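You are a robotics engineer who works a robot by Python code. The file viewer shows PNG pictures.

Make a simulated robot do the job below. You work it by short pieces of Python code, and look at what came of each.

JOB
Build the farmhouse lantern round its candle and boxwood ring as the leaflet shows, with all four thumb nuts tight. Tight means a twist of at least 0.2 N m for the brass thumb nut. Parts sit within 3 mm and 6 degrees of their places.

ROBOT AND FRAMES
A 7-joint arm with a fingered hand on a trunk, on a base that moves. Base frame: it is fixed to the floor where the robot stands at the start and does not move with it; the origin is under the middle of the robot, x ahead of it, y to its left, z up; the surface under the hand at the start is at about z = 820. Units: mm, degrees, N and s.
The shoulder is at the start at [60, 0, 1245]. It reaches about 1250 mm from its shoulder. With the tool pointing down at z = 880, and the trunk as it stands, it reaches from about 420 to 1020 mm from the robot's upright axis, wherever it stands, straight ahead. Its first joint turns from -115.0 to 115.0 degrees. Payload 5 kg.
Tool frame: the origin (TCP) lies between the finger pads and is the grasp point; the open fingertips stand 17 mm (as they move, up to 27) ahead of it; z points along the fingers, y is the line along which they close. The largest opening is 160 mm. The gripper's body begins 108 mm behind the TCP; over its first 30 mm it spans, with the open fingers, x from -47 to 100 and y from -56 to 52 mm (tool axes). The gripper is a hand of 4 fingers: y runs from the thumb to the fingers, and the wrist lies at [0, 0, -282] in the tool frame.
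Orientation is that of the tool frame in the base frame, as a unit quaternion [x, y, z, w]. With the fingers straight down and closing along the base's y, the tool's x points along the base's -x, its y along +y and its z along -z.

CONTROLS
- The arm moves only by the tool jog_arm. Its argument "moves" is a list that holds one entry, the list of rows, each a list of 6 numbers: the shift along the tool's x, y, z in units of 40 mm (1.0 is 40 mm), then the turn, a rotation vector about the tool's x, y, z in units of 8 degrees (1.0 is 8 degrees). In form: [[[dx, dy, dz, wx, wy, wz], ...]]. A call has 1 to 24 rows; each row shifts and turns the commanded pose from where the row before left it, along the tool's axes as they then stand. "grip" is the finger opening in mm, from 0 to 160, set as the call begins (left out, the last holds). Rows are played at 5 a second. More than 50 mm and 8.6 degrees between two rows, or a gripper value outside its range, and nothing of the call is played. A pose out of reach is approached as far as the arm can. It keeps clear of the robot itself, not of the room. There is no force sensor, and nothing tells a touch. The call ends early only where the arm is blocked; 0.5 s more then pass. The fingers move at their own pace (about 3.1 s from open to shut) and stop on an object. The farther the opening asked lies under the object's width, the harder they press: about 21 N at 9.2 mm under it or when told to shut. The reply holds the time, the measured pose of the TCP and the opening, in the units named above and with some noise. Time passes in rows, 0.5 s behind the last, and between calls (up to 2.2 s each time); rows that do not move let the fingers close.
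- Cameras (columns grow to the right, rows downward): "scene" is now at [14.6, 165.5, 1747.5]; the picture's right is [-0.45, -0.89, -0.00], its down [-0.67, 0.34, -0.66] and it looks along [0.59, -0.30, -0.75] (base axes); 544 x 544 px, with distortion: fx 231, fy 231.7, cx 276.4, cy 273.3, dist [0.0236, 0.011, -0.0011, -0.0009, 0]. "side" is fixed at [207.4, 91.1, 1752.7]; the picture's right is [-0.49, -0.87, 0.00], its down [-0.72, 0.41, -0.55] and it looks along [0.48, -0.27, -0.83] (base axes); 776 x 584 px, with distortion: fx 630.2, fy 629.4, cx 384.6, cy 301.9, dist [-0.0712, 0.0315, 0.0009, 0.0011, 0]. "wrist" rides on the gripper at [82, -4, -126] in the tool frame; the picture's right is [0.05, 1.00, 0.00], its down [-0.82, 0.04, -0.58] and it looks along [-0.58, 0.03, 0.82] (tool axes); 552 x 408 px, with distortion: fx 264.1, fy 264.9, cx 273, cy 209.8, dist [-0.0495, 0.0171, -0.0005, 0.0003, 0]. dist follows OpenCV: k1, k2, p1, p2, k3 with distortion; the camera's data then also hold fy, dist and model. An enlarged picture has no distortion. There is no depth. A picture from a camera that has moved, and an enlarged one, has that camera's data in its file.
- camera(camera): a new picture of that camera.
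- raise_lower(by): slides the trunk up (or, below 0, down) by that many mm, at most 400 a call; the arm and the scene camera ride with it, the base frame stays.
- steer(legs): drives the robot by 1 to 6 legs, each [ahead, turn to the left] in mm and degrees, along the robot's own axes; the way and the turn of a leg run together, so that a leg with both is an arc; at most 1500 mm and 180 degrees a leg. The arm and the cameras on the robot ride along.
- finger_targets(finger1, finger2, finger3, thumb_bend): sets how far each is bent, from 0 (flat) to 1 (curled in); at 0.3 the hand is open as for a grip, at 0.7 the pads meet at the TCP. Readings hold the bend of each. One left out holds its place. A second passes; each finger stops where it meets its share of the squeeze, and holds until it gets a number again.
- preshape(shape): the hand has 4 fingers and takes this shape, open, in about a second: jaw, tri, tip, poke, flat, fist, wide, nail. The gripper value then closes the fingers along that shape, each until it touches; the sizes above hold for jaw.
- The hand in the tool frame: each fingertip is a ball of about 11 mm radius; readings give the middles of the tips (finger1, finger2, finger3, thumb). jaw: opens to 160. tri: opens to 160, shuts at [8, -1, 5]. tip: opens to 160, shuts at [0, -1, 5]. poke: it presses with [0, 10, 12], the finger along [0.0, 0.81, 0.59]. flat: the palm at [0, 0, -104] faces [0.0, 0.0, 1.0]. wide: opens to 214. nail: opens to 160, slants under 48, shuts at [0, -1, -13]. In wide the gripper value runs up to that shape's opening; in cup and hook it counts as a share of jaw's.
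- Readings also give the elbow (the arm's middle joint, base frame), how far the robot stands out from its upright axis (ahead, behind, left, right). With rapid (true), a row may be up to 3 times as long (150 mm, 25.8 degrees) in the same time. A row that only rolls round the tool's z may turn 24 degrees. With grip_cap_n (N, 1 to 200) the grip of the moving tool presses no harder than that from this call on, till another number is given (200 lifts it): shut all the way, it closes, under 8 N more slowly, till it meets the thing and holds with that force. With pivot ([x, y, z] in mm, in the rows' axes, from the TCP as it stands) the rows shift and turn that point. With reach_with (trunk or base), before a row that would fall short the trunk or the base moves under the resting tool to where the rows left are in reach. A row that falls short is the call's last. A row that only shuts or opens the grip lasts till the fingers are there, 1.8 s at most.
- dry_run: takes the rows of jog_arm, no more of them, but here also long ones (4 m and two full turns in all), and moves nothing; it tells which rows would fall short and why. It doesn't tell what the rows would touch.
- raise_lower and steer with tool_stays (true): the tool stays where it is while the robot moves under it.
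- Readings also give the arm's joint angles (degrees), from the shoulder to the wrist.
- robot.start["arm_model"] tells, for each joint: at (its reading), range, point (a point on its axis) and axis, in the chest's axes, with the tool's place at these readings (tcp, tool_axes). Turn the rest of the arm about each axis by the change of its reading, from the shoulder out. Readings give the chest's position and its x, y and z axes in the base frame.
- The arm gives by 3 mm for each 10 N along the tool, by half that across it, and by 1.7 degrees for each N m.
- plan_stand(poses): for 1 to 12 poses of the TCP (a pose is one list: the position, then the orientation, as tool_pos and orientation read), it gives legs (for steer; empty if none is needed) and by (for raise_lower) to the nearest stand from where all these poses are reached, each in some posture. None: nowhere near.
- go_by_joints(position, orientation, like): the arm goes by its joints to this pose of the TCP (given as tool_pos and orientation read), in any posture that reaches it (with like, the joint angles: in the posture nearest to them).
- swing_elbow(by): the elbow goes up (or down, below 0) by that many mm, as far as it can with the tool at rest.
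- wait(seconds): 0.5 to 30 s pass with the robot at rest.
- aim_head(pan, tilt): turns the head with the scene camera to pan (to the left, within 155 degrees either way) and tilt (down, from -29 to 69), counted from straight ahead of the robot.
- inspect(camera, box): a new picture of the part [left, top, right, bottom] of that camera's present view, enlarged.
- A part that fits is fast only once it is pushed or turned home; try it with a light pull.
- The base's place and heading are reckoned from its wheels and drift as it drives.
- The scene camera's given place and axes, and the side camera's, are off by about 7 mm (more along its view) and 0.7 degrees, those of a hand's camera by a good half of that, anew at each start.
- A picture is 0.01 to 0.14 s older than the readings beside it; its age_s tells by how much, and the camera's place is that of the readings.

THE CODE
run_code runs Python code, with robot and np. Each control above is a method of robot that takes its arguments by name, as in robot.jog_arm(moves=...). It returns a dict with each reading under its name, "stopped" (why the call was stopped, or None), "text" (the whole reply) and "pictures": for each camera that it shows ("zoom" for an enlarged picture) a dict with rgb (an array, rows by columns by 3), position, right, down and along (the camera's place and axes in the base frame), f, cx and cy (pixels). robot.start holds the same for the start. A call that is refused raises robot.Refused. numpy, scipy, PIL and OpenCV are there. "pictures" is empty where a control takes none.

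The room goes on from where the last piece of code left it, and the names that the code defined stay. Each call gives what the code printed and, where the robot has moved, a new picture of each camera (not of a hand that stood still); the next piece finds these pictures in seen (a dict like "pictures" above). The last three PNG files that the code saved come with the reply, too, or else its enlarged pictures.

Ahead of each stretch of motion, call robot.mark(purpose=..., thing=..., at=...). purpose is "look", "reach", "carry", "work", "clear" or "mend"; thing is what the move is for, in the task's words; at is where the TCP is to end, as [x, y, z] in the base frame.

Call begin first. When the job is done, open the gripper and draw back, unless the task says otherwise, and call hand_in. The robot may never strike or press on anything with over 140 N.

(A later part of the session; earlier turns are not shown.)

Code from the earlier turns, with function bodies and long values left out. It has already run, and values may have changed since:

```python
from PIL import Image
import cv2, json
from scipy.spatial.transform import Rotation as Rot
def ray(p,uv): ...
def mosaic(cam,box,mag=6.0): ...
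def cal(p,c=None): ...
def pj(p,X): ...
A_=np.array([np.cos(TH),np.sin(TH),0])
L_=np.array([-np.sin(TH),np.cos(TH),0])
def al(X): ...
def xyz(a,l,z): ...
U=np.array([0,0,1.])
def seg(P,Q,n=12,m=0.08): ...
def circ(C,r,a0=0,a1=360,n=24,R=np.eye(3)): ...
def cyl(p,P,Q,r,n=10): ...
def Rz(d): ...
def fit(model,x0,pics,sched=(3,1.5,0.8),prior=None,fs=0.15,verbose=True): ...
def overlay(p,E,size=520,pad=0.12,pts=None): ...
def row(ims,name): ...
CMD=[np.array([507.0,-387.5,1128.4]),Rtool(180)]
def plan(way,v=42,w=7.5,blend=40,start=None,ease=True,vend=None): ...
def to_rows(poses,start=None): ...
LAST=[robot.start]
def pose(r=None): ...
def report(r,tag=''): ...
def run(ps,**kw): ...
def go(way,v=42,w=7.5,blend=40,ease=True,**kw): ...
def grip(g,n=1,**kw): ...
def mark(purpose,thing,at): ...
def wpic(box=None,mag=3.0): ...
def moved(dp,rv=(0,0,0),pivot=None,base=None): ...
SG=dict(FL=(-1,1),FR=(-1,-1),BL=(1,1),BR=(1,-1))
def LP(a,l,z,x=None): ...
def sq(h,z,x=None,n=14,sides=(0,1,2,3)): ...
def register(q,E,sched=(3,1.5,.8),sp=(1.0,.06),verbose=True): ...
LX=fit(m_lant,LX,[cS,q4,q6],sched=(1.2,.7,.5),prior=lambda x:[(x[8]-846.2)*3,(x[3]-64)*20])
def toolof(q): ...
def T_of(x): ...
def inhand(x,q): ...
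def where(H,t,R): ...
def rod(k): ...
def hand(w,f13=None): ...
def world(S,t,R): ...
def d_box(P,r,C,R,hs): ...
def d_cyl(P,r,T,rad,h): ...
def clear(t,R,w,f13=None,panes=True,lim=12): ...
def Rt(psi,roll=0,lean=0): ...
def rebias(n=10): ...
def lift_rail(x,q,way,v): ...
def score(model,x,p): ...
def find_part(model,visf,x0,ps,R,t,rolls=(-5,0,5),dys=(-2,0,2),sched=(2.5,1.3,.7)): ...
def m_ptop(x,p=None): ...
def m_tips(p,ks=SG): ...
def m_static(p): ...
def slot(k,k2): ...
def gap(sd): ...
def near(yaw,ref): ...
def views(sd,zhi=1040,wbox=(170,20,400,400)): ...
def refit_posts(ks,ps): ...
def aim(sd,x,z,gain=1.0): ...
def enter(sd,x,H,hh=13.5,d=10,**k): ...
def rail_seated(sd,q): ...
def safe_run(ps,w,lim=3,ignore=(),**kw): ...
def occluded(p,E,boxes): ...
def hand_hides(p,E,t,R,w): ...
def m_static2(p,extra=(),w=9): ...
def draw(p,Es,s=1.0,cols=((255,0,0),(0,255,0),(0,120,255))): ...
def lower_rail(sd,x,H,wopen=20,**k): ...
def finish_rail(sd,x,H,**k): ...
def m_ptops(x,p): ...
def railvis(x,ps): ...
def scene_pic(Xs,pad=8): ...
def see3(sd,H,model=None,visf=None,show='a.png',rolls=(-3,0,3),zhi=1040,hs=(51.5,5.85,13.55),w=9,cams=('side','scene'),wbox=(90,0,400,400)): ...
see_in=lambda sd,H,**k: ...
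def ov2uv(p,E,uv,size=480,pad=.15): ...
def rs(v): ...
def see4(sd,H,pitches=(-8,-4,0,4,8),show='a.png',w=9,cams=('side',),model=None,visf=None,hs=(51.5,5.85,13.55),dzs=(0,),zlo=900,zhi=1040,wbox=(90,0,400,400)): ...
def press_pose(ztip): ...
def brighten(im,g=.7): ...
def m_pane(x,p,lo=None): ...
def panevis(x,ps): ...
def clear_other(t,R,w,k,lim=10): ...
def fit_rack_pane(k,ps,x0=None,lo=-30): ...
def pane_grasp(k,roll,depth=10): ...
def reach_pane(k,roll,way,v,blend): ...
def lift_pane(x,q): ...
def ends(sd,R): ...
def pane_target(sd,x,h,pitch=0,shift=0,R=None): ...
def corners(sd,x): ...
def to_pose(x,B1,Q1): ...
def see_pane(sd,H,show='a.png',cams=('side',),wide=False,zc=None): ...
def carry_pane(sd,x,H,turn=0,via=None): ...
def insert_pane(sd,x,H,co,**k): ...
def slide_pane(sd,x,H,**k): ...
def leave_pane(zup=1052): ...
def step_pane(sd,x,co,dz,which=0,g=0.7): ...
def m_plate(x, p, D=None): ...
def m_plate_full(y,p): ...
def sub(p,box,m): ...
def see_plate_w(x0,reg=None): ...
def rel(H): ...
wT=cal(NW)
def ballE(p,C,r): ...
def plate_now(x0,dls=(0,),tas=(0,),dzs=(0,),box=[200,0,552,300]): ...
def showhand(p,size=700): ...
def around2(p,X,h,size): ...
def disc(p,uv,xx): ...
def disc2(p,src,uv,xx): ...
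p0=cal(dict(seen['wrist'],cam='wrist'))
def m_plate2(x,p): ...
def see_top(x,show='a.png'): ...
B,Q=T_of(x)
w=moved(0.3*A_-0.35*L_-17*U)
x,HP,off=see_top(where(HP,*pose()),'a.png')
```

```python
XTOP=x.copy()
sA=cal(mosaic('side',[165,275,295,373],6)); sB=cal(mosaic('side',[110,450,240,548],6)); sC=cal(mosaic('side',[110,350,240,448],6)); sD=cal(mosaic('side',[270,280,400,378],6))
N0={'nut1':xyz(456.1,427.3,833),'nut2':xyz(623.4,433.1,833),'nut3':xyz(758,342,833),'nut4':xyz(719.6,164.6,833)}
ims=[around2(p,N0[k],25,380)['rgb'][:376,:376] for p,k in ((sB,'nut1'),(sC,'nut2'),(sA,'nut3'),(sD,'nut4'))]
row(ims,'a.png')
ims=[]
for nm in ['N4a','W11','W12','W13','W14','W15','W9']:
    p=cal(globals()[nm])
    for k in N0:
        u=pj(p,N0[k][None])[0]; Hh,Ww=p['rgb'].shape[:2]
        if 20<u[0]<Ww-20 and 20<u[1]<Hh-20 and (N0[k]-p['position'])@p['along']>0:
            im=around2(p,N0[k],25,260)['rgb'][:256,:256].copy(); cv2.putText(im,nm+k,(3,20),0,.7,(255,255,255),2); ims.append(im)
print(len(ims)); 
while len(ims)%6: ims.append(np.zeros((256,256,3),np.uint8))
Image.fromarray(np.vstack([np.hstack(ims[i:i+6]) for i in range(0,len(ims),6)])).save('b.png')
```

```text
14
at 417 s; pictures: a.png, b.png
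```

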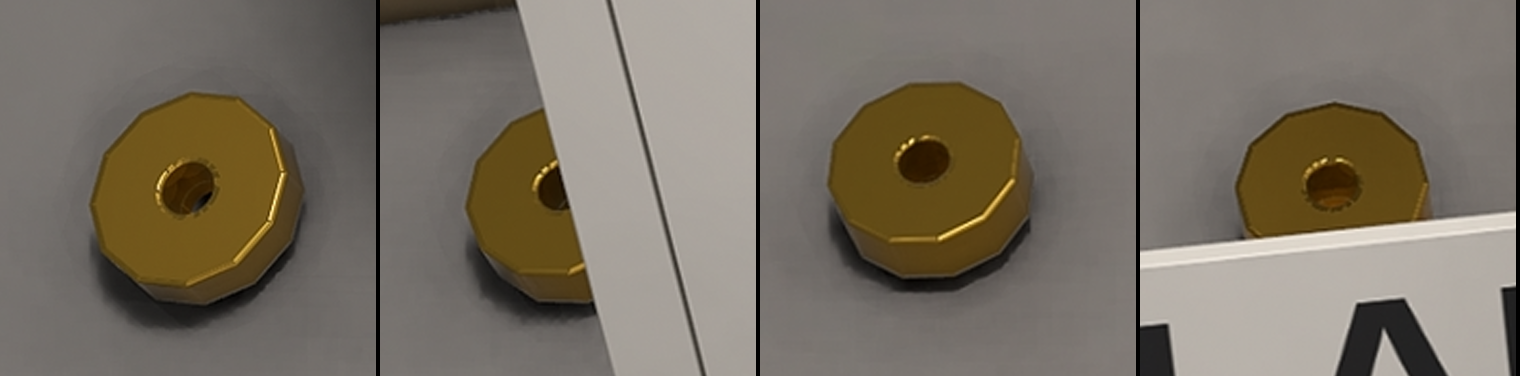

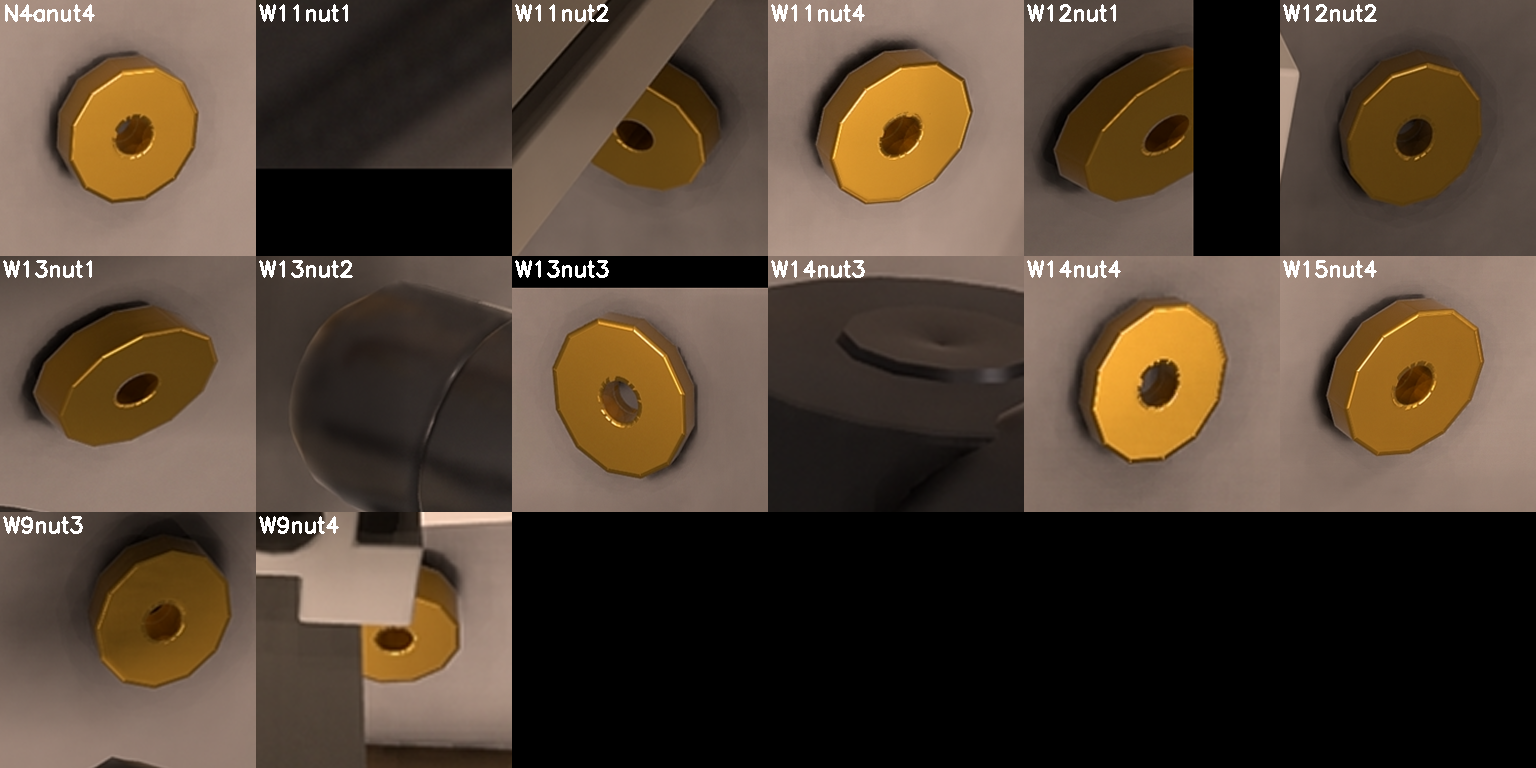

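```python
ND=dict(R=13.0,th=10.0,r=3.3)
def m_nut(x,p,D=None,per=3):
    # x: centre of the TOP face, yaw of a corner, tilt
    D=D or ND; B,Q=T_of(x); v=Q.T@(p['position']-B); E=[]; V=[np.array([np.cos(a),np.sin(a),0])*D['R'] for a in np.radians(30*np.arange(13))]
    for i in range(12):
        n=(V[i]+V[i+1]); n/=np.linalg.norm(n); key='_nv%d'%i
        front=p['_front'][i] if '_front' in p else n@v>D['R']
        if front: E.append(seg(B+Q@(V[i]-[0,0,D['th']-.3]),B+Q@(V[i+1]-[0,0,D['th']-.3]),per,.2))
        else: E.append(seg(B+Q@(V[i]-[0,0,.3]),B+Q@(V[i+1]-[0,0,.3]),per,.2))
    E.append(circ(B,D['r'],n=16,R=Q)); return np.vstack(E)
def nutvis(x,ps):
    B,Q=T_of(x)
    for p in ps:
        v=Q.T@(p['position']-B); p['_front']=[np.array([np.cos(a),np.sin(a),0])@v>ND['R'] for a in np.radians(30*np.arange(12)+15)]
def fit_nut(x0,ps,free_tilt=False,zprior=0.3,yaws=(0,7.5,15,22.5),sched=(3,1.5,.8,.5),mask=None):
    best=None
    for dy in yaws:
        x1=np.array(x0,float); x1[3]+=dy; nutvis(x1,ps)
        mod=m_nut if mask is None else (lambda x,p: m_nut(x,p)[mask(p,m_nut(x1,p))])
        pr=lambda x:[(x[2]-x0[2])*zprior,(x[4]-x0[4])*(.03 if free_tilt else 5),(x[5]-x0[5])*(.03 if free_tilt else 5)]
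        x=fit(mod,x1,ps,sched=sched,prior=pr,verbose=False); nutvis(x,ps); x=fit(mod,x,ps,sched=(.6,),prior=pr,verbose=False); n=[score(mod,x,p) for p in ps]
        if best is None or sum(n)>sum(best[1]): best=(x,n)
    nutvis(best[0],ps); return best
for k,p,X in (('nut3',sA,xyz(761,344,831.3)),('nut1',sB,xyz(456,426,831.3))):
    x,n=fit_nut(np.r_[X,0,0,0],[p],zprior=3); print(k,al(x[:3]),x[3],n)
    def mf(y,p): return m_nut(np.r_[y[0],y[1],821.3+y[4],y[2],0,0],p,dict(R=y[3],th=y[4],r=y[5]))
    y=fit(mf,np.r_[x[:2],x[3],13,10,3.3],[p],sched=(1.5,.8,.5)); print(al(np.r_[y[:2],0]),y[2:]); N0[k]=np.r_[y[:2],821.3+y[4],y[2],0,0]
    globals()['im'+k]=overlay(p,mf(y,p),500,.3)
row([imnut3,imnut1],'a.png')
```

```text
nut3 [764.26 345.73 831.3 ] 6.4060342521000875 [44]
  side found 52 / 52 inl 52 med 0.03
[764.72 345.89   0.  ] [16.53 13.03  9.25  3.33]
nut1 [457.15 428.29 831.3 ] 7.323960237960092 [47]
  side found 52 / 52 inl 52 med 0.03
[457.3 428.5   0. ] [10.19 12.9   9.39  3.41]
at 417 s; pictures: a.png
```

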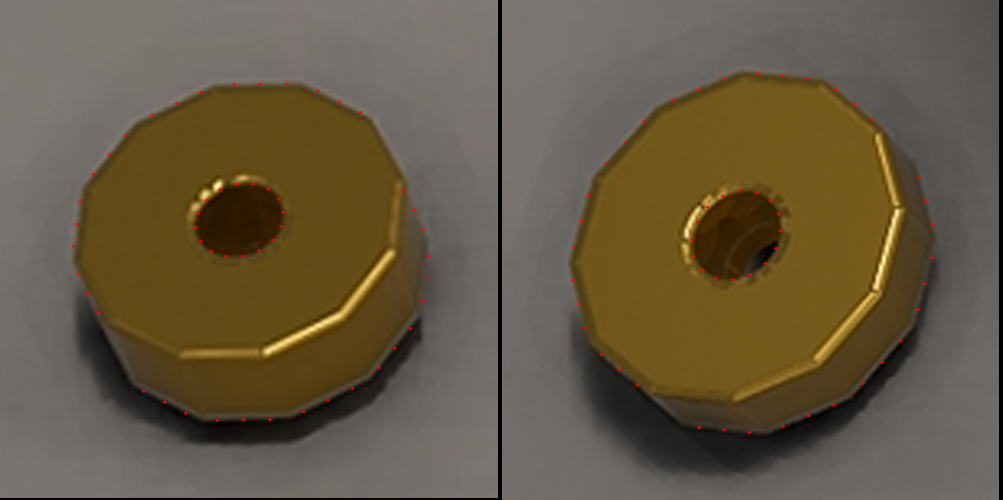

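```python
ND.update(R=13.0,th=9.5,r=3.33); ZN=821.3+9.5
for k,names,X in (('nut4',['N4a','W11','W14','W15'],xyz(720.5,164.6,ZN)),('nut2',['W12'],xyz(623.4,433.1,ZN)),('nut3',['W13','W9'],N0['nut3'][:3])):
    for nm in names:
        p=dict(cal(globals()[nm])); best=None
        for da in (-3,0,3):
          for dl in (-3,0,3):
            x,n=fit_nut(np.r_[X+da*A_+dl*L_,0,0,0],[p],zprior=3,yaws=(0,15))
            if best is None or n>best[1]: best=(x,n)
        print(k,nm,al(best[0][:3]),best[0][3]%30,best[1])
        if nm in('N4a','W12'): N0[k]=best[0]
# posture of the nail shape from the stored picture
tq,Rq=toolof(wT); print(wT['rgb'].shape)
```

```text
nut4 N4a [718.11 166.26 830.8 ] 1.60960120589393 [45]
nut4 W11 [718.16 162.84 830.81] 1.6187700020906024 [41]
nut4 W14 [718.   164.63 830.8 ] 2.497987217579947 [40]
nut4 W15 [717.75 164.74 830.8 ] 9.230688219897335 [52]
nut2 W12 [621.72 434.97 830.8 ] 14.4954270148684 [52]
nut3 W13 [763.7  345.39 830.56] 17.389219199967943 [46]
nut3 W9 [763.83 345.34 830.54] 17.56400918064752 [47]
(658, 1708, 3)
at 417 s; pictures: none, as the robot has not moved
```

```python
N0['nut4']=np.r_[xyz(718,164.6,ZN),9,0,0]; N0['nut3'][:3]=xyz(764.1,345.6,ZN); N0['nut2'][:3]=xyz(622,434.5,ZN)
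print(disc2(p0,p0,(45,250),14.),disc2(p0,p0,(483,263),11.4))
def chain(J,rr,x_):
    J=np.array(J,float); return [np.r_[x_,J[i]+(J[i+1]-J[i])*f,rr[i]+(rr[i+1]-rr[i])*f] for i in range(len(J)-1) for f in np.linspace(0,1,6)]
def hand_nail(w):
    S=[]; a=w/2
    S+=chain([(a+11,-12.5),(a+34,-24),(a*.8+64,-57),(38,-106)],(11,12,12,12),0)
    S+=chain([(-a-10,-13.5),(-a-34.5,-20.5),(-a*.8-68,-56),(-36,-108)],(12,13,15,14),0)
    for x_ in(30,-30): S+=chain([(127,-15),(104,-33),(77,-59),(38,-106)],(11,12,12,12),x_)
    Hb=hand0(0); return np.vstack([np.array(S),Hb[72:]])
hand0=hand if 'hand0' not in globals() else hand0
SHAPE=['jaw']
def hand(w,f13=None): return hand_nail(w) if SHAPE[0]=='nail' else hand0(w,f13)
print(len(hand0(0)),hand0(0)[70:74])
ON={}   # nuts on rods: rod -> top z
def clear2(t,R,w,lim=12,skip=(),f13=None):
    P,r=world(hand(w,f13),t,R); RT=Rz(-20.5); D={k:v for k,v in clear(t,R,w,f13,lim=1e9).items() if not k.startswith(('post','candle','rod'))}
    D['lantern']=min(d_box(P,r,LP(0,0,914),Rz(LX[2]),[79,79,93.8]),d_box(P,r,LP(0,0,836),Rz(LX[2]),[90,90,16]))
    for k in SG:
        D['rod'+k]=d_cyl(P,r,rod(k),3,16)
        if k in ON: D['nut'+k]=d_cyl(P,r,np.r_[rod(k)[:2],ON[k]],13,10)
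    for k,x in N0.items(): D[k]=d_cyl(P,r,x[:3],13,10)
    D['holder']=d_box(P,r,xyz(690,366.5,826.5),RT,[31,119,5.5]); D['pegs']=d_box(P,r,xyz(690,366.5,836),RT,[5,95,15])
    D['jig']=d_box(P,r,xyz(727.5,62.5,827),RT,[73,61,6]); D['leafbase']=d_box(P,r,xyz(500,168.5,825),RT,[96,210,4])
    if 'CAPX' in globals() and CAPX is not None: D['cap']=min(d_cyl(P,r,np.r_[CAPX[:2],852],57,30),d_cyl(P,r,np.r_[CAPX[:2],890],20,60))
    return {k:round(float(v),1) for k,v in D.items() if v<lim and k not in skip}
def path_clear(ps,w,lim=10,skip=(),f13=None):
    c={}
    for i,(t,R) in enumerate(ps):
        for a,b in clear2(t,R,w(i) if callable(w) else w,lim,skip,f13).items(): c[a]=min(b,c.get(a,99))
    return c
CAPX=xyz(891,357,0); SHAPE[0]='nail'
for k in ('nut4','nut3','nut2','nut1'):
    print(k)
    for psi in range(-80,270,20):
        c=clear2(np.r_[N0[k][:2],822.5],Rt(psi),36,25,skip=(k,'table'))
        if min(c.values(),default=99)>2: print('   ',psi,c)
```

```text
[ 14.   -74.16 -60.61] [ 11.4   72.43 -56.78]
159 [[   0.    -39.68  -96.48   16.  ]
 [   0.    -36.   -108.     16.  ]
 [ -33.    -40.   -120.     16.  ]
 [ -33.    -40.   -140.     16.  ]]
nut4
nut3
    -20 {'lantern': 14.6, 'holder': 15.0}
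    140 {'holder': 14.7}
nut2
nut1
    80 {'leaflet': 2.6, 'nut2': 13.0}
at 417 s; pictures: none, as the robot has not moved
```

```python
def hand_nail(w):
    S=[]; a=w/2
    S+=chain([(a+11,-12.5),(a+34,-24),(a*.8+54,-57),(38,-106)],(11,12,12,12),0)
    S+=chain([(-a-10,-13.5),(-a-34.5,-20.5),(-a*.8-56,-60),(-36,-108)],(12,13,15,14),0)
    for x_ in(30,-30): S+=chain([(127,-15),(104,-33),(77,-59),(38,-106)],(11,12,12,12),x_)
    return np.vstack([np.array(S),hand0(0)[72:]])
for k in ('nut4','nut3','nut2','nut1'):
    print(k)
    for psi in range(-80,270,15):
        c=clear2(np.r_[N0[k][:2],822.0],Rt(psi),36,16,skip=(k,'table'))
        if min(c.values(),default=99)>-3: print('   ',psi,c)
```

```text
nut4
    205 {'holder': 1.3, 'pegs': 13.7, 'jig': -2.5, 'leafbase': 2.1}
nut3
    -35 {'holder': 3.8, 'pegs': 10.9}
    -20 {'lantern': 14.6, 'holder': 14.6}
    10 {'lantern': 7.5, 'holder': 6.4}
    130 {'holder': 7.0, 'cap': 12.6}
    145 {}
    160 {'holder': 1.8}
    235 {'nut2': 15.8, 'holder': -2.1, 'pegs': 0.9, 'cap': 4.0}
    250 {'holder': -2.9, 'pegs': 1.2, 'cap': -1.1}
    265 {'holder': -2.1, 'pegs': 0.2, 'cap': 0.4}
nut2
    115 {'leftwall': -1.8, 'holder': -0.2, 'pegs': 14.9, 'leafbase': 9.1}
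nut1
    -65 {'leaflet': 0.4, 'leafbase': 3.4}
    70 {'leaflet': 2.2, 'leafbase': 11.9}
    85 {'leaflet': -0.5, 'nut2': 11.2}
    100 {'leaflet': -1.3, 'leafbase': 14.3}
    115 {'leftwall': 2.8, 'leaflet': -2.4, 'leafbase': 5.7}
    250 {'leaflet': 2.2}
at 417 s; pictures: none, as the robot has not moved
```

```python
for k in ('nut4','nut3','nut2','nut1'):
    print(k,'flats at psi',[round((N0[k][3]+15+90)%30+30*i) for i in range(1)],'+30n')
    for psi in range(-80,270,15):
        c=clear2(np.r_[N0[k][:2],828.5],Rt(psi,-1.5),22,16,skip=(k,'table'))
        if min(c.values(),default=99)>1: print('   ',psi,c)
```

```text
nut4 flats at psi [24] +30n
    -80 {'jig': 15.9, 'leafbase': 6.8}
    -65 {'jig': 3.1, 'leafbase': 10.4}
    -50 {'jig': 2.8}
    -35 {'jig': 2.8}
    -20 {'lantern': 16.0, 'jig': 2.8}
    -5 {'jig': 2.8}
    10 {'lantern': 4.1, 'jig': 2.8}
    130 {'jig': 1.8}
    205 {'holder': 8.1, 'jig': 4.3, 'leafbase': 9.8}
    220 {'jig': 10.7, 'leafbase': 6.8}
    235 {'leafbase': 6.8}
    250 {'leafbase': 6.8}
    265 {'leafbase': 6.8}
nut3 flats at psi [2] +30n
    -65 {'holder': 4.7, 'pegs': 7.8}
    -35 {'holder': 11.3, 'pegs': 15.0}
    -20 {'lantern': 14.7}
    10 {'lantern': 7.7, 'holder': 12.1}
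    130 {'holder': 12.7, 'cap': 15.7}
    145 {}
    160 {'holder': 8.0}
    235 {'holder': 6.9, 'pegs': 6.8, 'cap': 10.3}
    250 {'holder': 6.9, 'pegs': 11.2, 'cap': 6.3}
    265 {'holder': 6.4, 'pegs': 6.1, 'cap': 7.4}
nut2 flats at psi [29] +30n
    -80 {'holder': 1.7, 'pegs': 6.3, 'leafbase': 6.8}
    -65 {'holder': 3.3, 'pegs': 15.8, 'leafbase': 6.8}
    -50 {'holder': 7.9, 'leafbase': 6.8}
    -35 {'leafbase': 6.8}
    -20 {'holder': 4.7, 'leafbase': 6.8}
    55 {'holder': 4.5, 'pegs': 6.7}
    70 {'holder': 4.1, 'pegs': 5.4}
    85 {'holder': 4.5, 'pegs': 6.9}
    100 {'holder': 6.1, 'pegs': 11.2}
    220 {'holder': 1.5, 'pegs': 5.9}
nut1 flats at psi [25] +30n
    -65 {'leaflet': 3.7, 'leafbase': 10.3}
    70 {'leaflet': 2.9}
    85 {'leaflet': 5.4}
    250 {'leaflet': 2.3}
at 417 s; pictures: none, as the robot has not moved
```

```python
SHAPE[0]='nail'
top=np.r_[CMD[0][:2],1048]-1.2*L_; mark('clear','top plate',top)
r=robot.preshape(shape='nail'); report(r); print(r['fingertips'])
ps1=plan([(CMD[0]-1.2*L_+3*U,CMD[1]),(top,CMD[1])],v=[4,18],blend=2)[:-1]
r=run(ps1,grip_cap_n=200); rebias(4)
Pn=np.r_[N0['nut4'][:2],829]; Rn=Rt(234,-1.5)
ps=plan([(xyz(880,146,1062),Rt(168,-1)),(xyz(745,160,1035),Rt(215,-1.5)),(Pn+75*U,Rn),(Pn+28*U,Rn)],v=[22,26,26,14],w=8,blend=[20,40,20,0])
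print(len(ps),path_clear(ps,lambda i:max(22,160-10*i),20))
assert min(path_clear(ps,lambda i:max(22,160-10*i),20).values(),default=99)>5
mark('reach','thumb nut',Pn); r=run(ps,grip=22); print(r['fingertips'],r['bend'])
```

```text
t 418.3 al [ 914.67  141.7  1010.9 ] err(al) [-0.43  0.4   0.44] rot [-0.11 -0.03 -0.16] w 159.8 J [ 22  58  17  62 -16  62 -74] stop None
[[29.7, 116.9, -8.4], [0.7, 89.8, 6.7], [-29.4, 121.4, -11.5], [-0.4, -94.3, 4.2]]
 t 419.6 al [ 914.26  140.26 1044.8 ] err(al) [-0.84  0.15 -0.06] rot [-0.08 -0.14 -0.16] w 159.7 J [ 22  56  18  62 -16  64 -74] stop None
bias [-1.01 -0.26  0.07]
19 {}
 t 423.9 al [719.54 165.34 856.7 ] err(al) [ 1.54  0.74 -0.3 ] rot [ 0.02  0.03 -0.15] w 22.2 J [  29   56   28   98  -39   37 -123] stop None
[[30.3, 125.0, -14.5], [0.2, 21.2, -11.7], [-30.7, 121.6, -13.0], [0.0, -24.4, -13.4]] [0.02, 0.7, 0.02, 0.55]
at 424 s; pictures: scene, wrist, side
```

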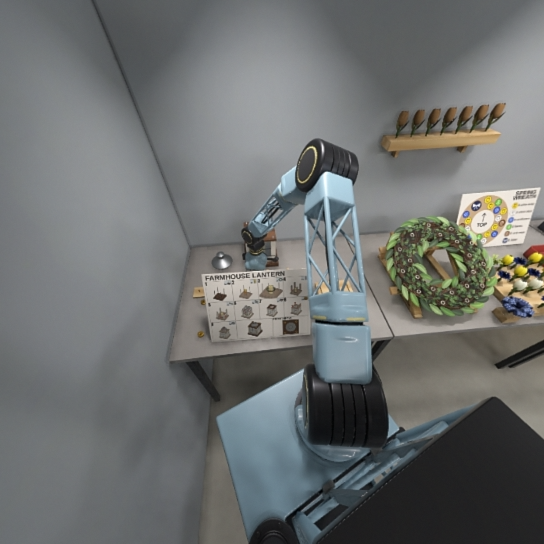

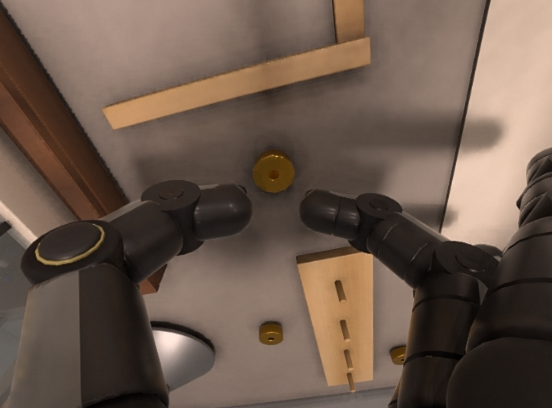

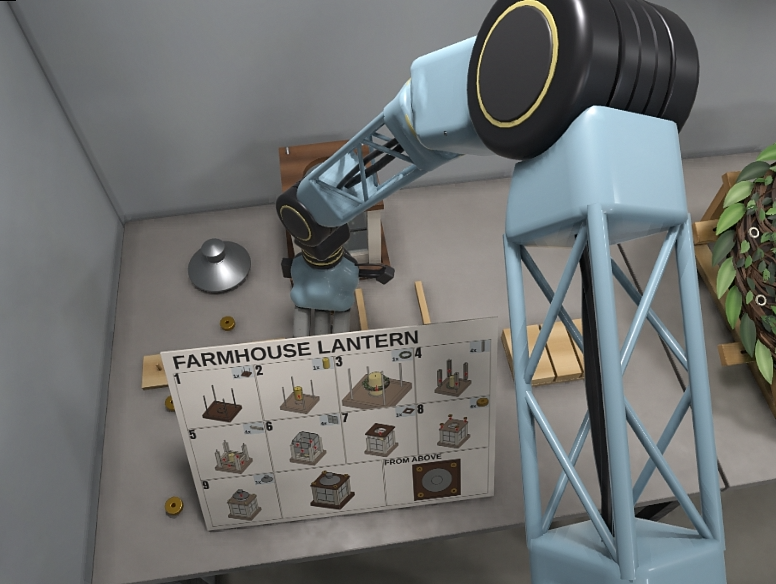

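```python
q=cal(wpic([228,145,320,213],6)); t,R=toolof(q)
x,n=fit_nut(N0['nut4'],[q],zprior=.3); Hn=inhand(x,q); print(al(x[:3]),x[3]%30,n,'in hand',Hn[0])
qa=cal(wpic([200,165,350,245],6))
c1=around2(qa,t+R@np.array([4,-16,-5]),12,400); c2=around2(qa,t+R@np.array([4,16,-5]),12,400)
row([overlay(q,m_nut(x,q),400,.4)]+[(255*(c['rgb']/255.)**.6).astype(np.uint8)[:396,:396] for c in (c1,c2)],'a.png')
print(disc2(qa,qa,(0,0),0)[:0], [ (nm,disc2(cal(dict(seen['wrist'],cam='wrist')),cal(dict(seen['wrist'],cam='wrist')),uv,xx)) for nm,uv,xx in (('thumb dip',(172,194),11.86),('finger dip',(379,205),11.4))])
```

```text
[719.52 166.31 832.85] 1.7928100660673394 [52] in hand [ 0.08 -0.47 24.23]
[] [('thumb dip', array([ 11.86, -46.09, -21.05])), ('finger dip', array([ 11.4 ,  46.33, -22.38]))]
at 424 s; pictures: a.png
```

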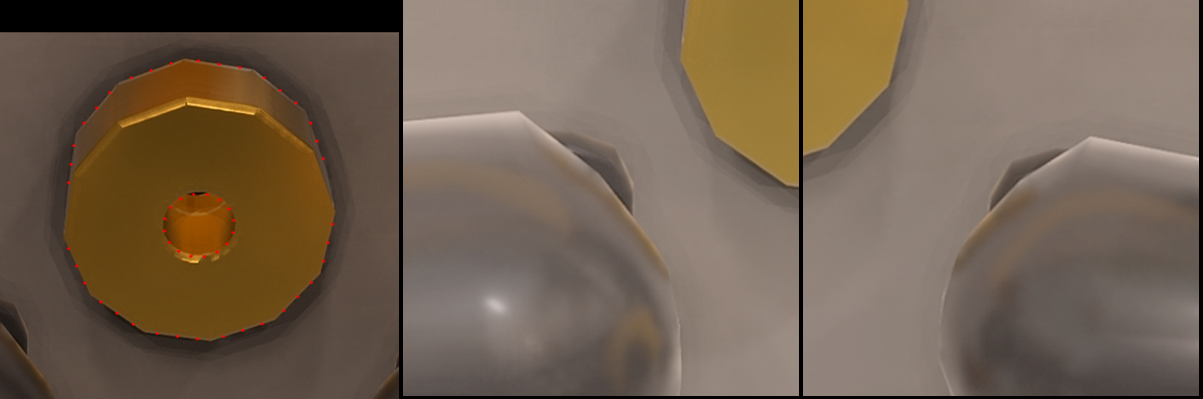

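```python
def onz(p,src,uv,zz):
    t1,R1=toolof(src); o,v=ray(p,uv); o=R1.T@(o-t1); v=R1.T@v; return o+v*(zz-o[2])/v[2]
for nm,c,uv,z in (('thumb nail front',c1,(230,195),-1),('thumb nail corner',c1,(211,146),-1),('thumb nose',c1,(277,350),-13.4),('finger nail front',c2,(187,205),-.5),('finger nail corner',c2,(208,162),-.5),('finger nose',c2,(137,335),-11.7)):
    print(nm,onz(c,qa,uv,z))
# independent height check: register the whole picture on the lantern base and the other nut
qf=cal(wpic([0,0,552,408],2.5)); qf['cam']='wrist'
E=np.vstack([sq(LX[6],LX[5],n=30,sides=(0,)),sq(LX[6],821.3,n=30,sides=(0,))]); nutvis(N0['nut3'],[qf]); nutvis(N0['nut2'],[qf])
row([overlay(qf,np.vstack([E,m_nut(N0['nut3'],qf)]),900,.1)],'a.png')
```

```text
thumb nail front [  2.02 -14.57  -1.  ]
thumb nail corner [  5.46 -15.7   -1.  ]
thumb nose [ -0.82 -10.84 -13.4 ]
finger nail front [ 0.89 15.93 -0.5 ]
finger nail corner [ 4.06 16.87 -0.5 ]
finger nose [ -1.31  12.16 -11.7 ]
at 424 s; pictures: a.png
```

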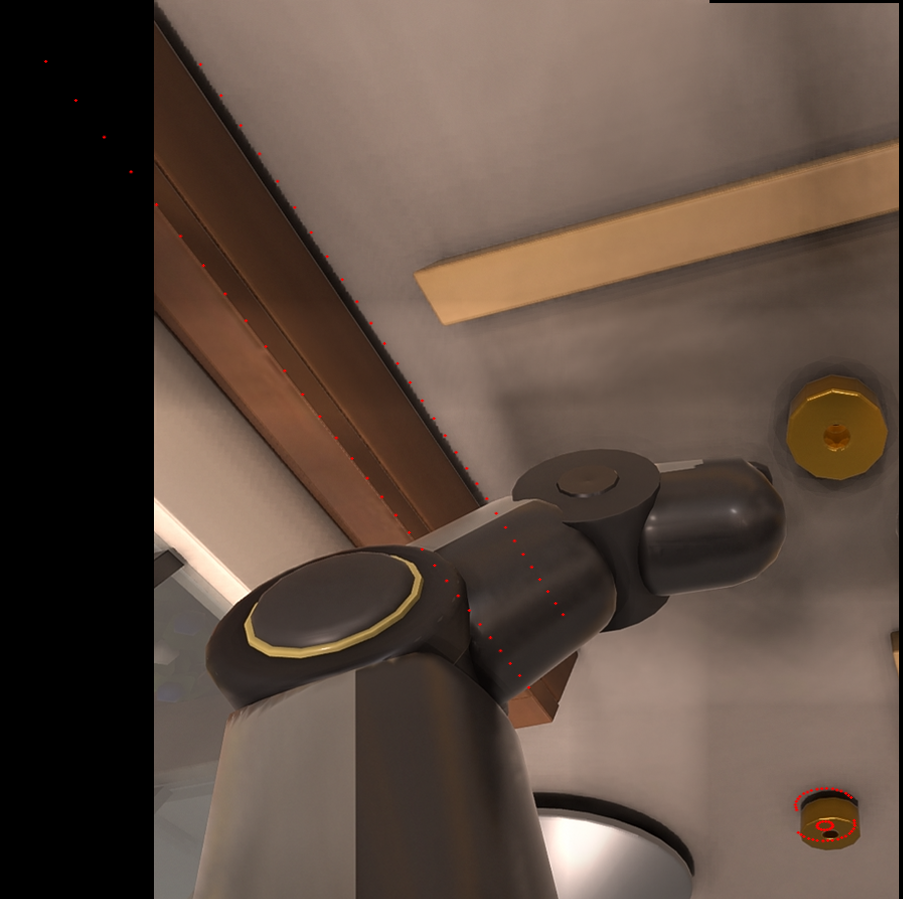

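```python
def nut_grasp_pose(x,psi0,roll=-2.,ztop=-3.5):
    psi=x[3]+15+90; psi+=30*np.round((psi0-psi)/30); Rg=Rt(psi,roll); return x[:3]-Rg@[0,0.65,ztop],Rg,psi
def see_nut(x0,yaws=(0,),free=False,box=[228,160,320,228],zp=.1,w=None):
    q=cal(wpic(box,6)); t,R=toolof(q); tips=np.array(LAST[0]['fingertips'])
    def mask(p,E):
        hid=np.zeros(len(E),bool); o=p['position']; d=E[:,:3]-o; d/=np.linalg.norm(d,axis=1)[:,None]
        for i,rr in ((1,11.3),(3,13.2),(0,11.5),(2,11.5)):
            for back in (0,6,12,18):
                C=t+R@(tips[i]+[0,1.9+back*np.sign(tips[i][1]+(0 if i==3 else 20))+(-1.6 if i==3 else .3),-back*(.35 if SHAPE[0]=='nail' else .9)]); s_=(C-o)@d.T; hid|=np.sqrt(np.maximum(((C-o)**2).sum()-s_**2,0))<rr
        return ~hid
    x,n=fit_nut(x0,[q],free_tilt=free,zprior=zp,yaws=yaws,mask=mask,sched=(2,1,.6,.4)); H=inhand(x,q); E=m_nut(x,q); m=mask(q,E)
    print('  nut',al(x[:3]),'yaw',(x[3]%30).round(1),'tilt',al(np.r_[x[4:6],0])[:2],n,'/',m.sum(),'in hand',H[0]); q['E']=E[m]; return q,x,H
Pg,Rg,psi=nut_grasp_pose(x,230); print(psi,al(Pg-t))
tgt=(CMD[0]+Pg-t,Rg@R.T@CMD[1]); print(clear2(*tgt,22,12,skip=('nut4','table')))
r=go([(tgt[0]+11*U,tgt[1]),tgt],v=[9,4],w=4,blend=3)
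q,x,Hn=see_nut(x); row([overlay(q,q['E'],600,.8)],'a.png')
```

```text
226.79281006606735 [  0.33  -0.22 -27.75]
{'leafbase': 8.8}
 t 425.5 al [717.78 165.74 827.6 ] err(al) [-0.55  1.36 -1.65] rot [-0.16 -0.04 -0.04] w 22.2 J [  28   58   25   97  -38   35 -117] stop None
  nut [719.35 165.1  832.82] yaw 1.8 tilt [ 0. -0.] [49] / 49 in hand [ 0.25 -0.37 -3.72]
at 426 s; pictures: scene, wrist, side, a.png
```

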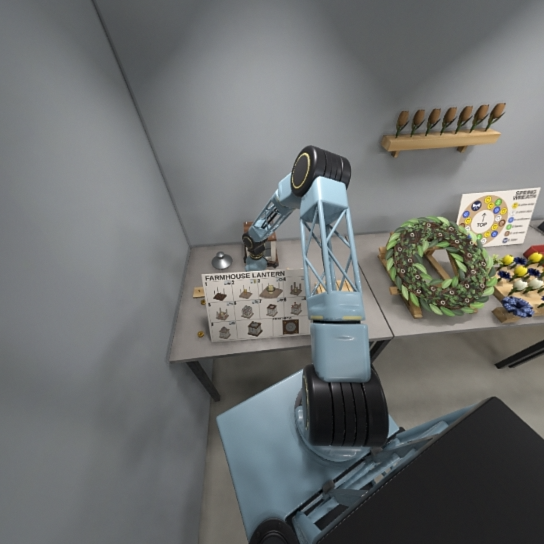

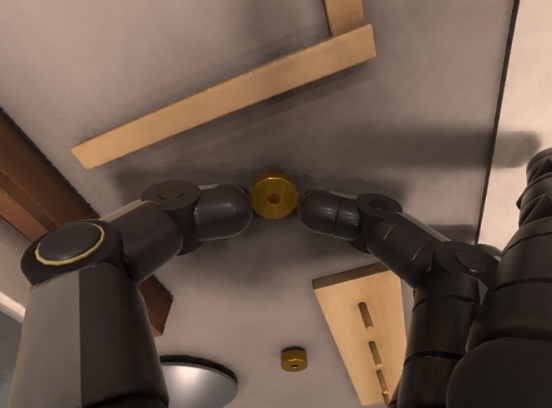

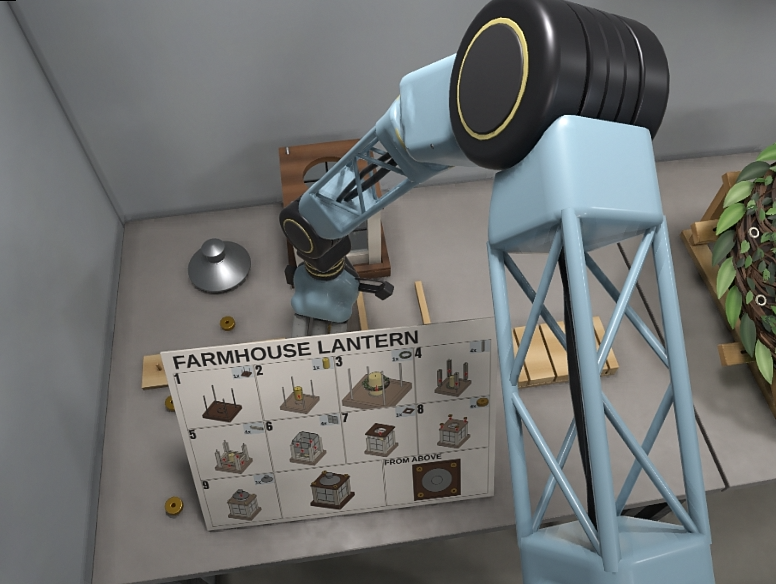

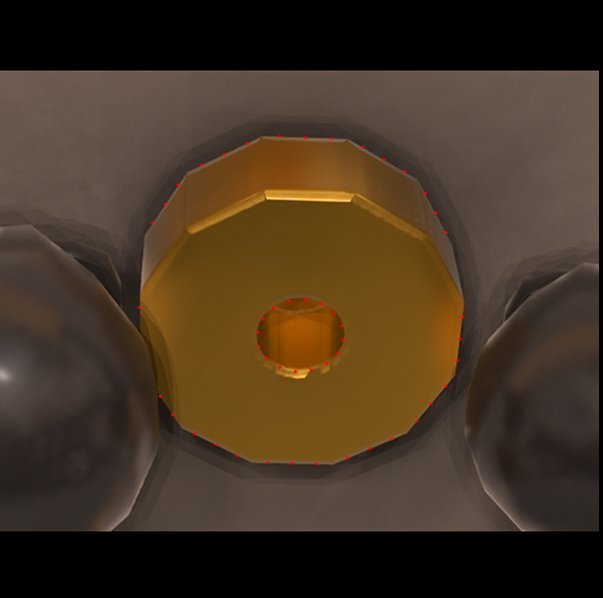

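```python
mark('carry','thumb nut',rod('FL')+6*U)
r=grip(0,1,grip_cap_n=8); r=grip(0,2)
q,x,Hn=see_nut(x,free=True); im1=overlay(q,q['E'],500,.8)
r=go([moved(10*U)],v=5); print(r['fingertips'])
q,x,Hn=see_nut(where(Hn,*pose()),free=True); row([im1,overlay(q,q['E'],500,.8)],'a.png')
```

```text
t 426.8 al [717.65 165.79 827.9 ] err(al) [-0.68  1.42 -1.35] rot [-0.16 -0.04 -0.04] w 16.5 J [  28   58   25   97  -38   35 -117] stop None
   tips [[30.2, 111.1, -4.3], [0.8, 18.8, -11.5], [-30.1, 109.8, -3.6], [-0.1, -22.3, -13.8]] bend [0.14, 0.72, 0.14, 0.56]
 t 427.5 al [717.36 166.   828.1 ] err(al) [-0.97  1.63 -1.15] rot [-0.15  0.12  0.06] w 15.2 J [  28   58   26   97  -38   35 -118] stop None
   tips [[30.3, 99.7, 2.2], [-0.5, 17.8, -10.9], [-29.9, 97.2, 3.4], [-0.1, -22.3, -13.8]] bend [0.23, 0.71, 0.24, 0.56]
  nut [719.56 166.25 832.67] yaw 2.9 tilt [ 0.97 -0.02] [40] / 40 in hand [ 0.13 -0.01 -4.05]
 t 428.5 al [719.27 164.92 836.9 ] err(al) [ 0.94  0.54 -2.35] rot [-0.24 -0.12 -0.04] w 15.2 J [  28   57   26   98  -38   36 -118] stop None
[[31.2, 95.4, 5.1], [-0.5, 17.8, -10.9], [-29.4, 95.5, 4.7], [-0.1, -22.3, -13.8]]
  nut [719.07 166.2  842.35] yaw 3.1 tilt [ 0.93 -0.16] [41] / 40 in hand [ 0.09 -0.02 -3.97]
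at 429 s; pictures: scene, wrist, side, a.png
```

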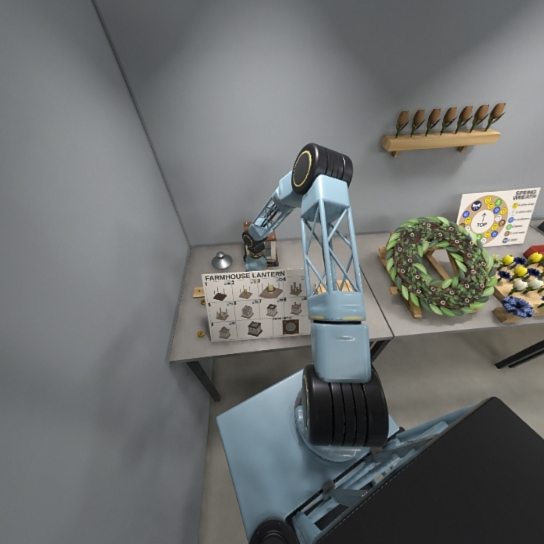

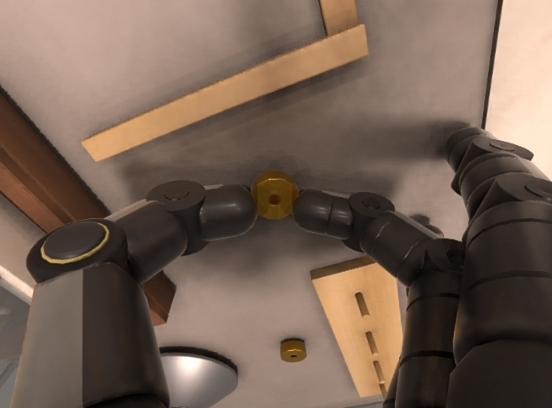

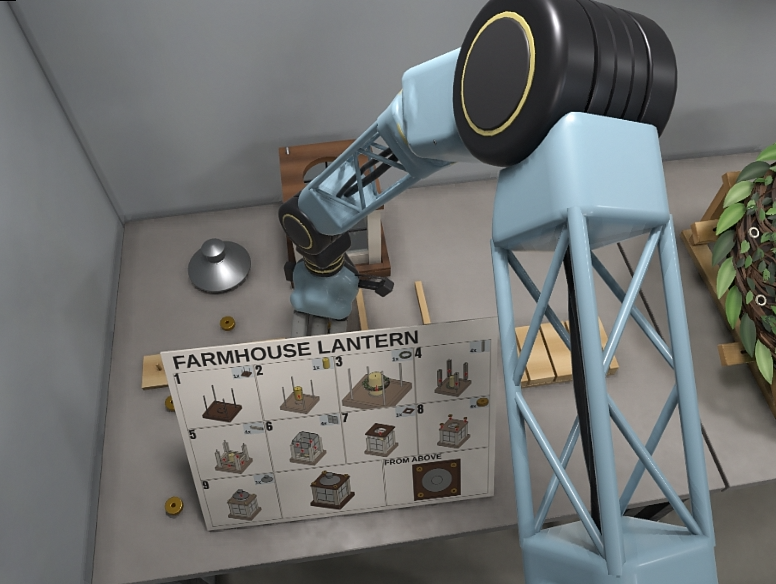

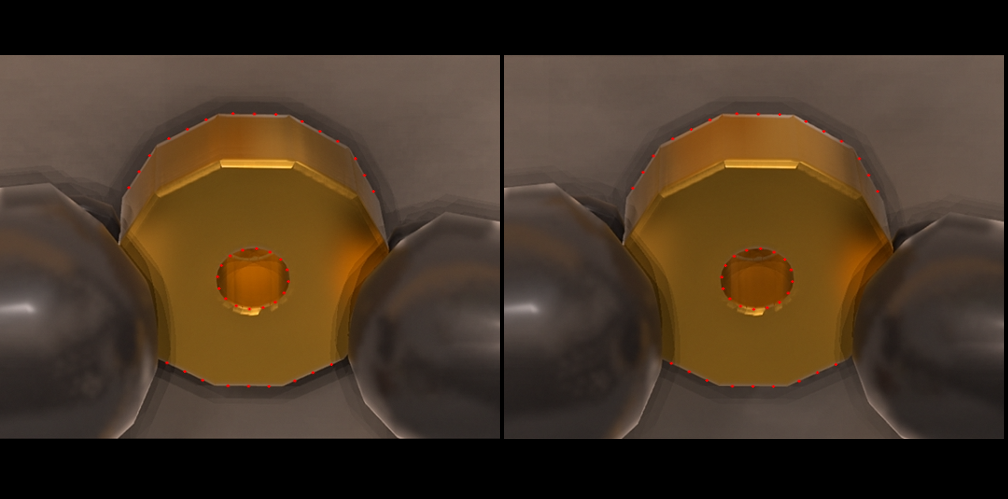

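```python
print('nut axis in tool (deg)',np.degrees(Hn[1][:2,2]))
N0.pop('nut4')
def hand_nail(w,spare=None):
    S=[]; a=w/2; spare=SPARE[0] if spare is None else spare
    S+=chain([(a+11,-12.5),(a+34,-24),(a*.8+54,-57),(38,-106)],(11,12,12,12),0)
    S+=chain([(-a-10,-13.5),(-a-34.5,-20.5),(-a*.8-56,-60),(-36,-108)],(12,13,15,14),0)
    for x_ in(30,-30): S+=chain([(127,-15),(104,-33),(77,-59),(38,-106)] if spare>110 else [(97,5),(92,-21),(72,-56),(38,-106)],(11,12,12,12),x_)
    return np.vstack([np.array(S),hand0(0)[72:]])
SPARE=[95]
Ph=rod('FL')+9.0*U
for psi in (255,250,160,70,0,-60,-80): print(psi,clear2(Ph-6*U,Rt(psi,0),15,20,skip=('rodFL',)))
ps=plan([(CMD[0]+60*U,CMD[1]),(xyz(760,180,1040),Rt(240,-1)),(Ph+18*U-15*A_,Rt(252,0)),(Ph,Rt(252,0))],v=[20,34,26,9],w=8,blend=[20,40,12,0])
print(len(ps),path_clear(ps,15,20,skip=('rodFL',)))
rows=to_rows(ps)+[[0,0,0,0,0,330/8]]
print(robot.dry_run(moves=[rows])['text'])
```

```text
nut axis in tool (deg) [1.07 1.63]
255 {'lantern': 18.6}
250 {'lantern': 18.6}
160 {'lantern': 18.6}
70 {'lantern': 1.1}
0 {'lantern': 1.1, 'rodFR': 13.2}
-60 {'lantern': 15.7}
-80 {'lantern': 18.6}
15 {'table': 9.4, 'holder': 18.7, 'leafbase': 14.1}
every row is in reach
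fingertips at the last pose, as now bent (base frame): [[779.0, -162.0, 1026.0], [849.0, -117.0, 1042.0], [767.0, -103.0, 1027.0], [888.0, -108.0, 1045.0]]
at 429 s; pictures: scene, wrist, side
```

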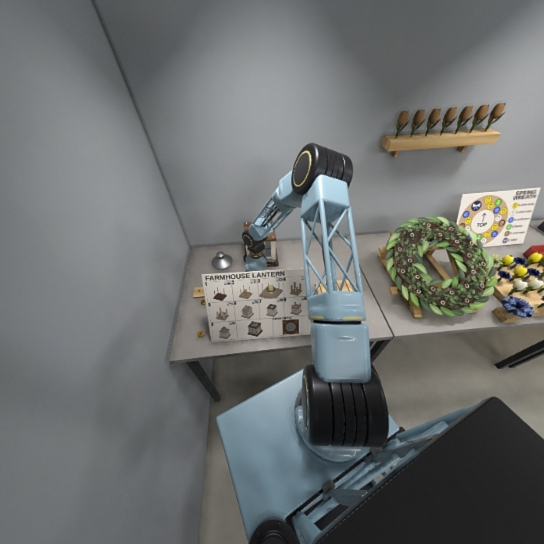

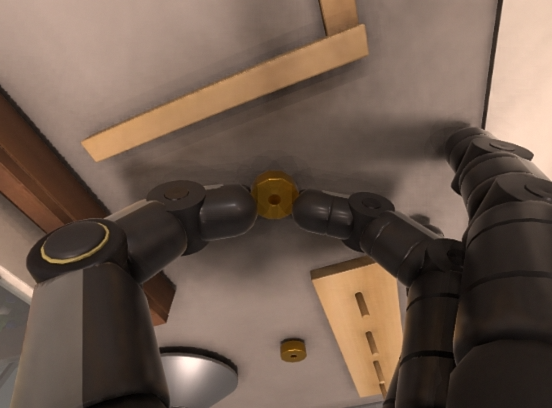

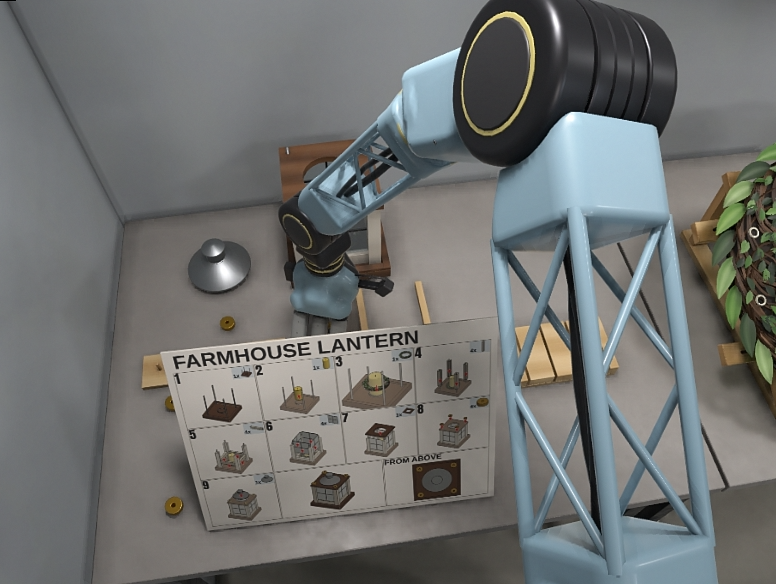

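```python
Rh=Rt(252,-1.8,-0.4); Ph=rod('FL')+(3.5+9.8)*U-Rh@Hn[0]
ps=plan([(CMD[0]+60*U,CMD[1]),(xyz(765,182,1040),Rt(240,-2)),(Ph+16*U-15*A_,Rh),(Ph,Rh)],v=[18,30,24,8],w=8,blend=[20,40,12,0])
print(path_clear(ps,15,15,skip=('rodFL',))); r=run(ps); print(r['fingertips'])
def m_topstatic(p,w=None,extra=()):
    E=[m_plate(XTOP,p)[:96]]
    for k in SG:
        if k in ON:
            xx=NUTX[k]; nutvis(xx,[p]); E.append(m_nut(xx,p)[:36])
        else: E+= [circ(rod(k),2,n=10),cyl(p,rod(k)-2*U,rod(k)-12*U,3,6),circ(np.r_[rod(k)[:2],XTOP[2]],3.83,n=8)]
    E=np.vstack(E); t,R=toolof(p)
    if p['cam']=='wrist': E=E[~hand_hides(p,E,t,R,LAST[0]['gripper_width'] if w is None else w)]
    return E
NUTX={}
def see_reg(show=None):
    qf=cal(wpic([0,0,552,408],2.5)); E=m_topstatic(qf); qf=register(qf,E,sched=(3,1.5,.8,.5),sp=(1.5,.15)); qf['E']=E; return qf
def same_reg(q,qf):
    # both pictures were taken at the same stand: give q the registered pose
    o=dict(q)
    for k in ('position','right','down','along'): o[k]=qf[k]
    return o
qf=see_reg(); t,R=toolof(qf); print('true-cmd',al(t-CMD[0]),al(np.degrees(Rot.from_matrix(R@CMD[1].T).as_rotvec())))
q,x,Hn=see_nut(where(Hn,*pose()),free=True); xt=where(Hn,t,R); B,Q=T_of(xt); print('nut bottom - rod tip',al(B-9.8*Q[:,2]-rod('FL')),'tilt',al(np.r_[xt[4:6],0]))
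row([overlay(qf,qf['E'],800,.1),overlay(q,q['E'],500,.8)],'a.png')
```

```text
{'table': 8.4, 'leafbase': 13.6}
 t 432.2 al [ 848.85  204.91 1031.6 ] err(al) [0.52 0.55 0.38] rot [-0.04 -0.07 -0.22] w 15.1 J [  29   56   38   72  -35   64 -149] stop None
[[31.2, 95.4, 5.1], [-0.5, 17.8, -10.9], [-29.4, 95.5, 4.7], [-0.1, -22.3, -13.8]]
 reg [0.18 1.54 0.07] [ 0.01 -0.   -0.08] inl 71 / 80
true-cmd [2.1  0.68 0.61] [-0.02 -0.09 -0.11]
  nut [ 850.27  203.78 1035.18] yaw 29.5 tilt [-1.22  0.08] [41] / 40 in hand [-0.28 -0.04 -3.43]
nut bottom - rod tip [2.07 0.84 3.58] tilt [-1.21  0.08  0.  ]
at 432 s; pictures: scene, wrist, side, a.png
```

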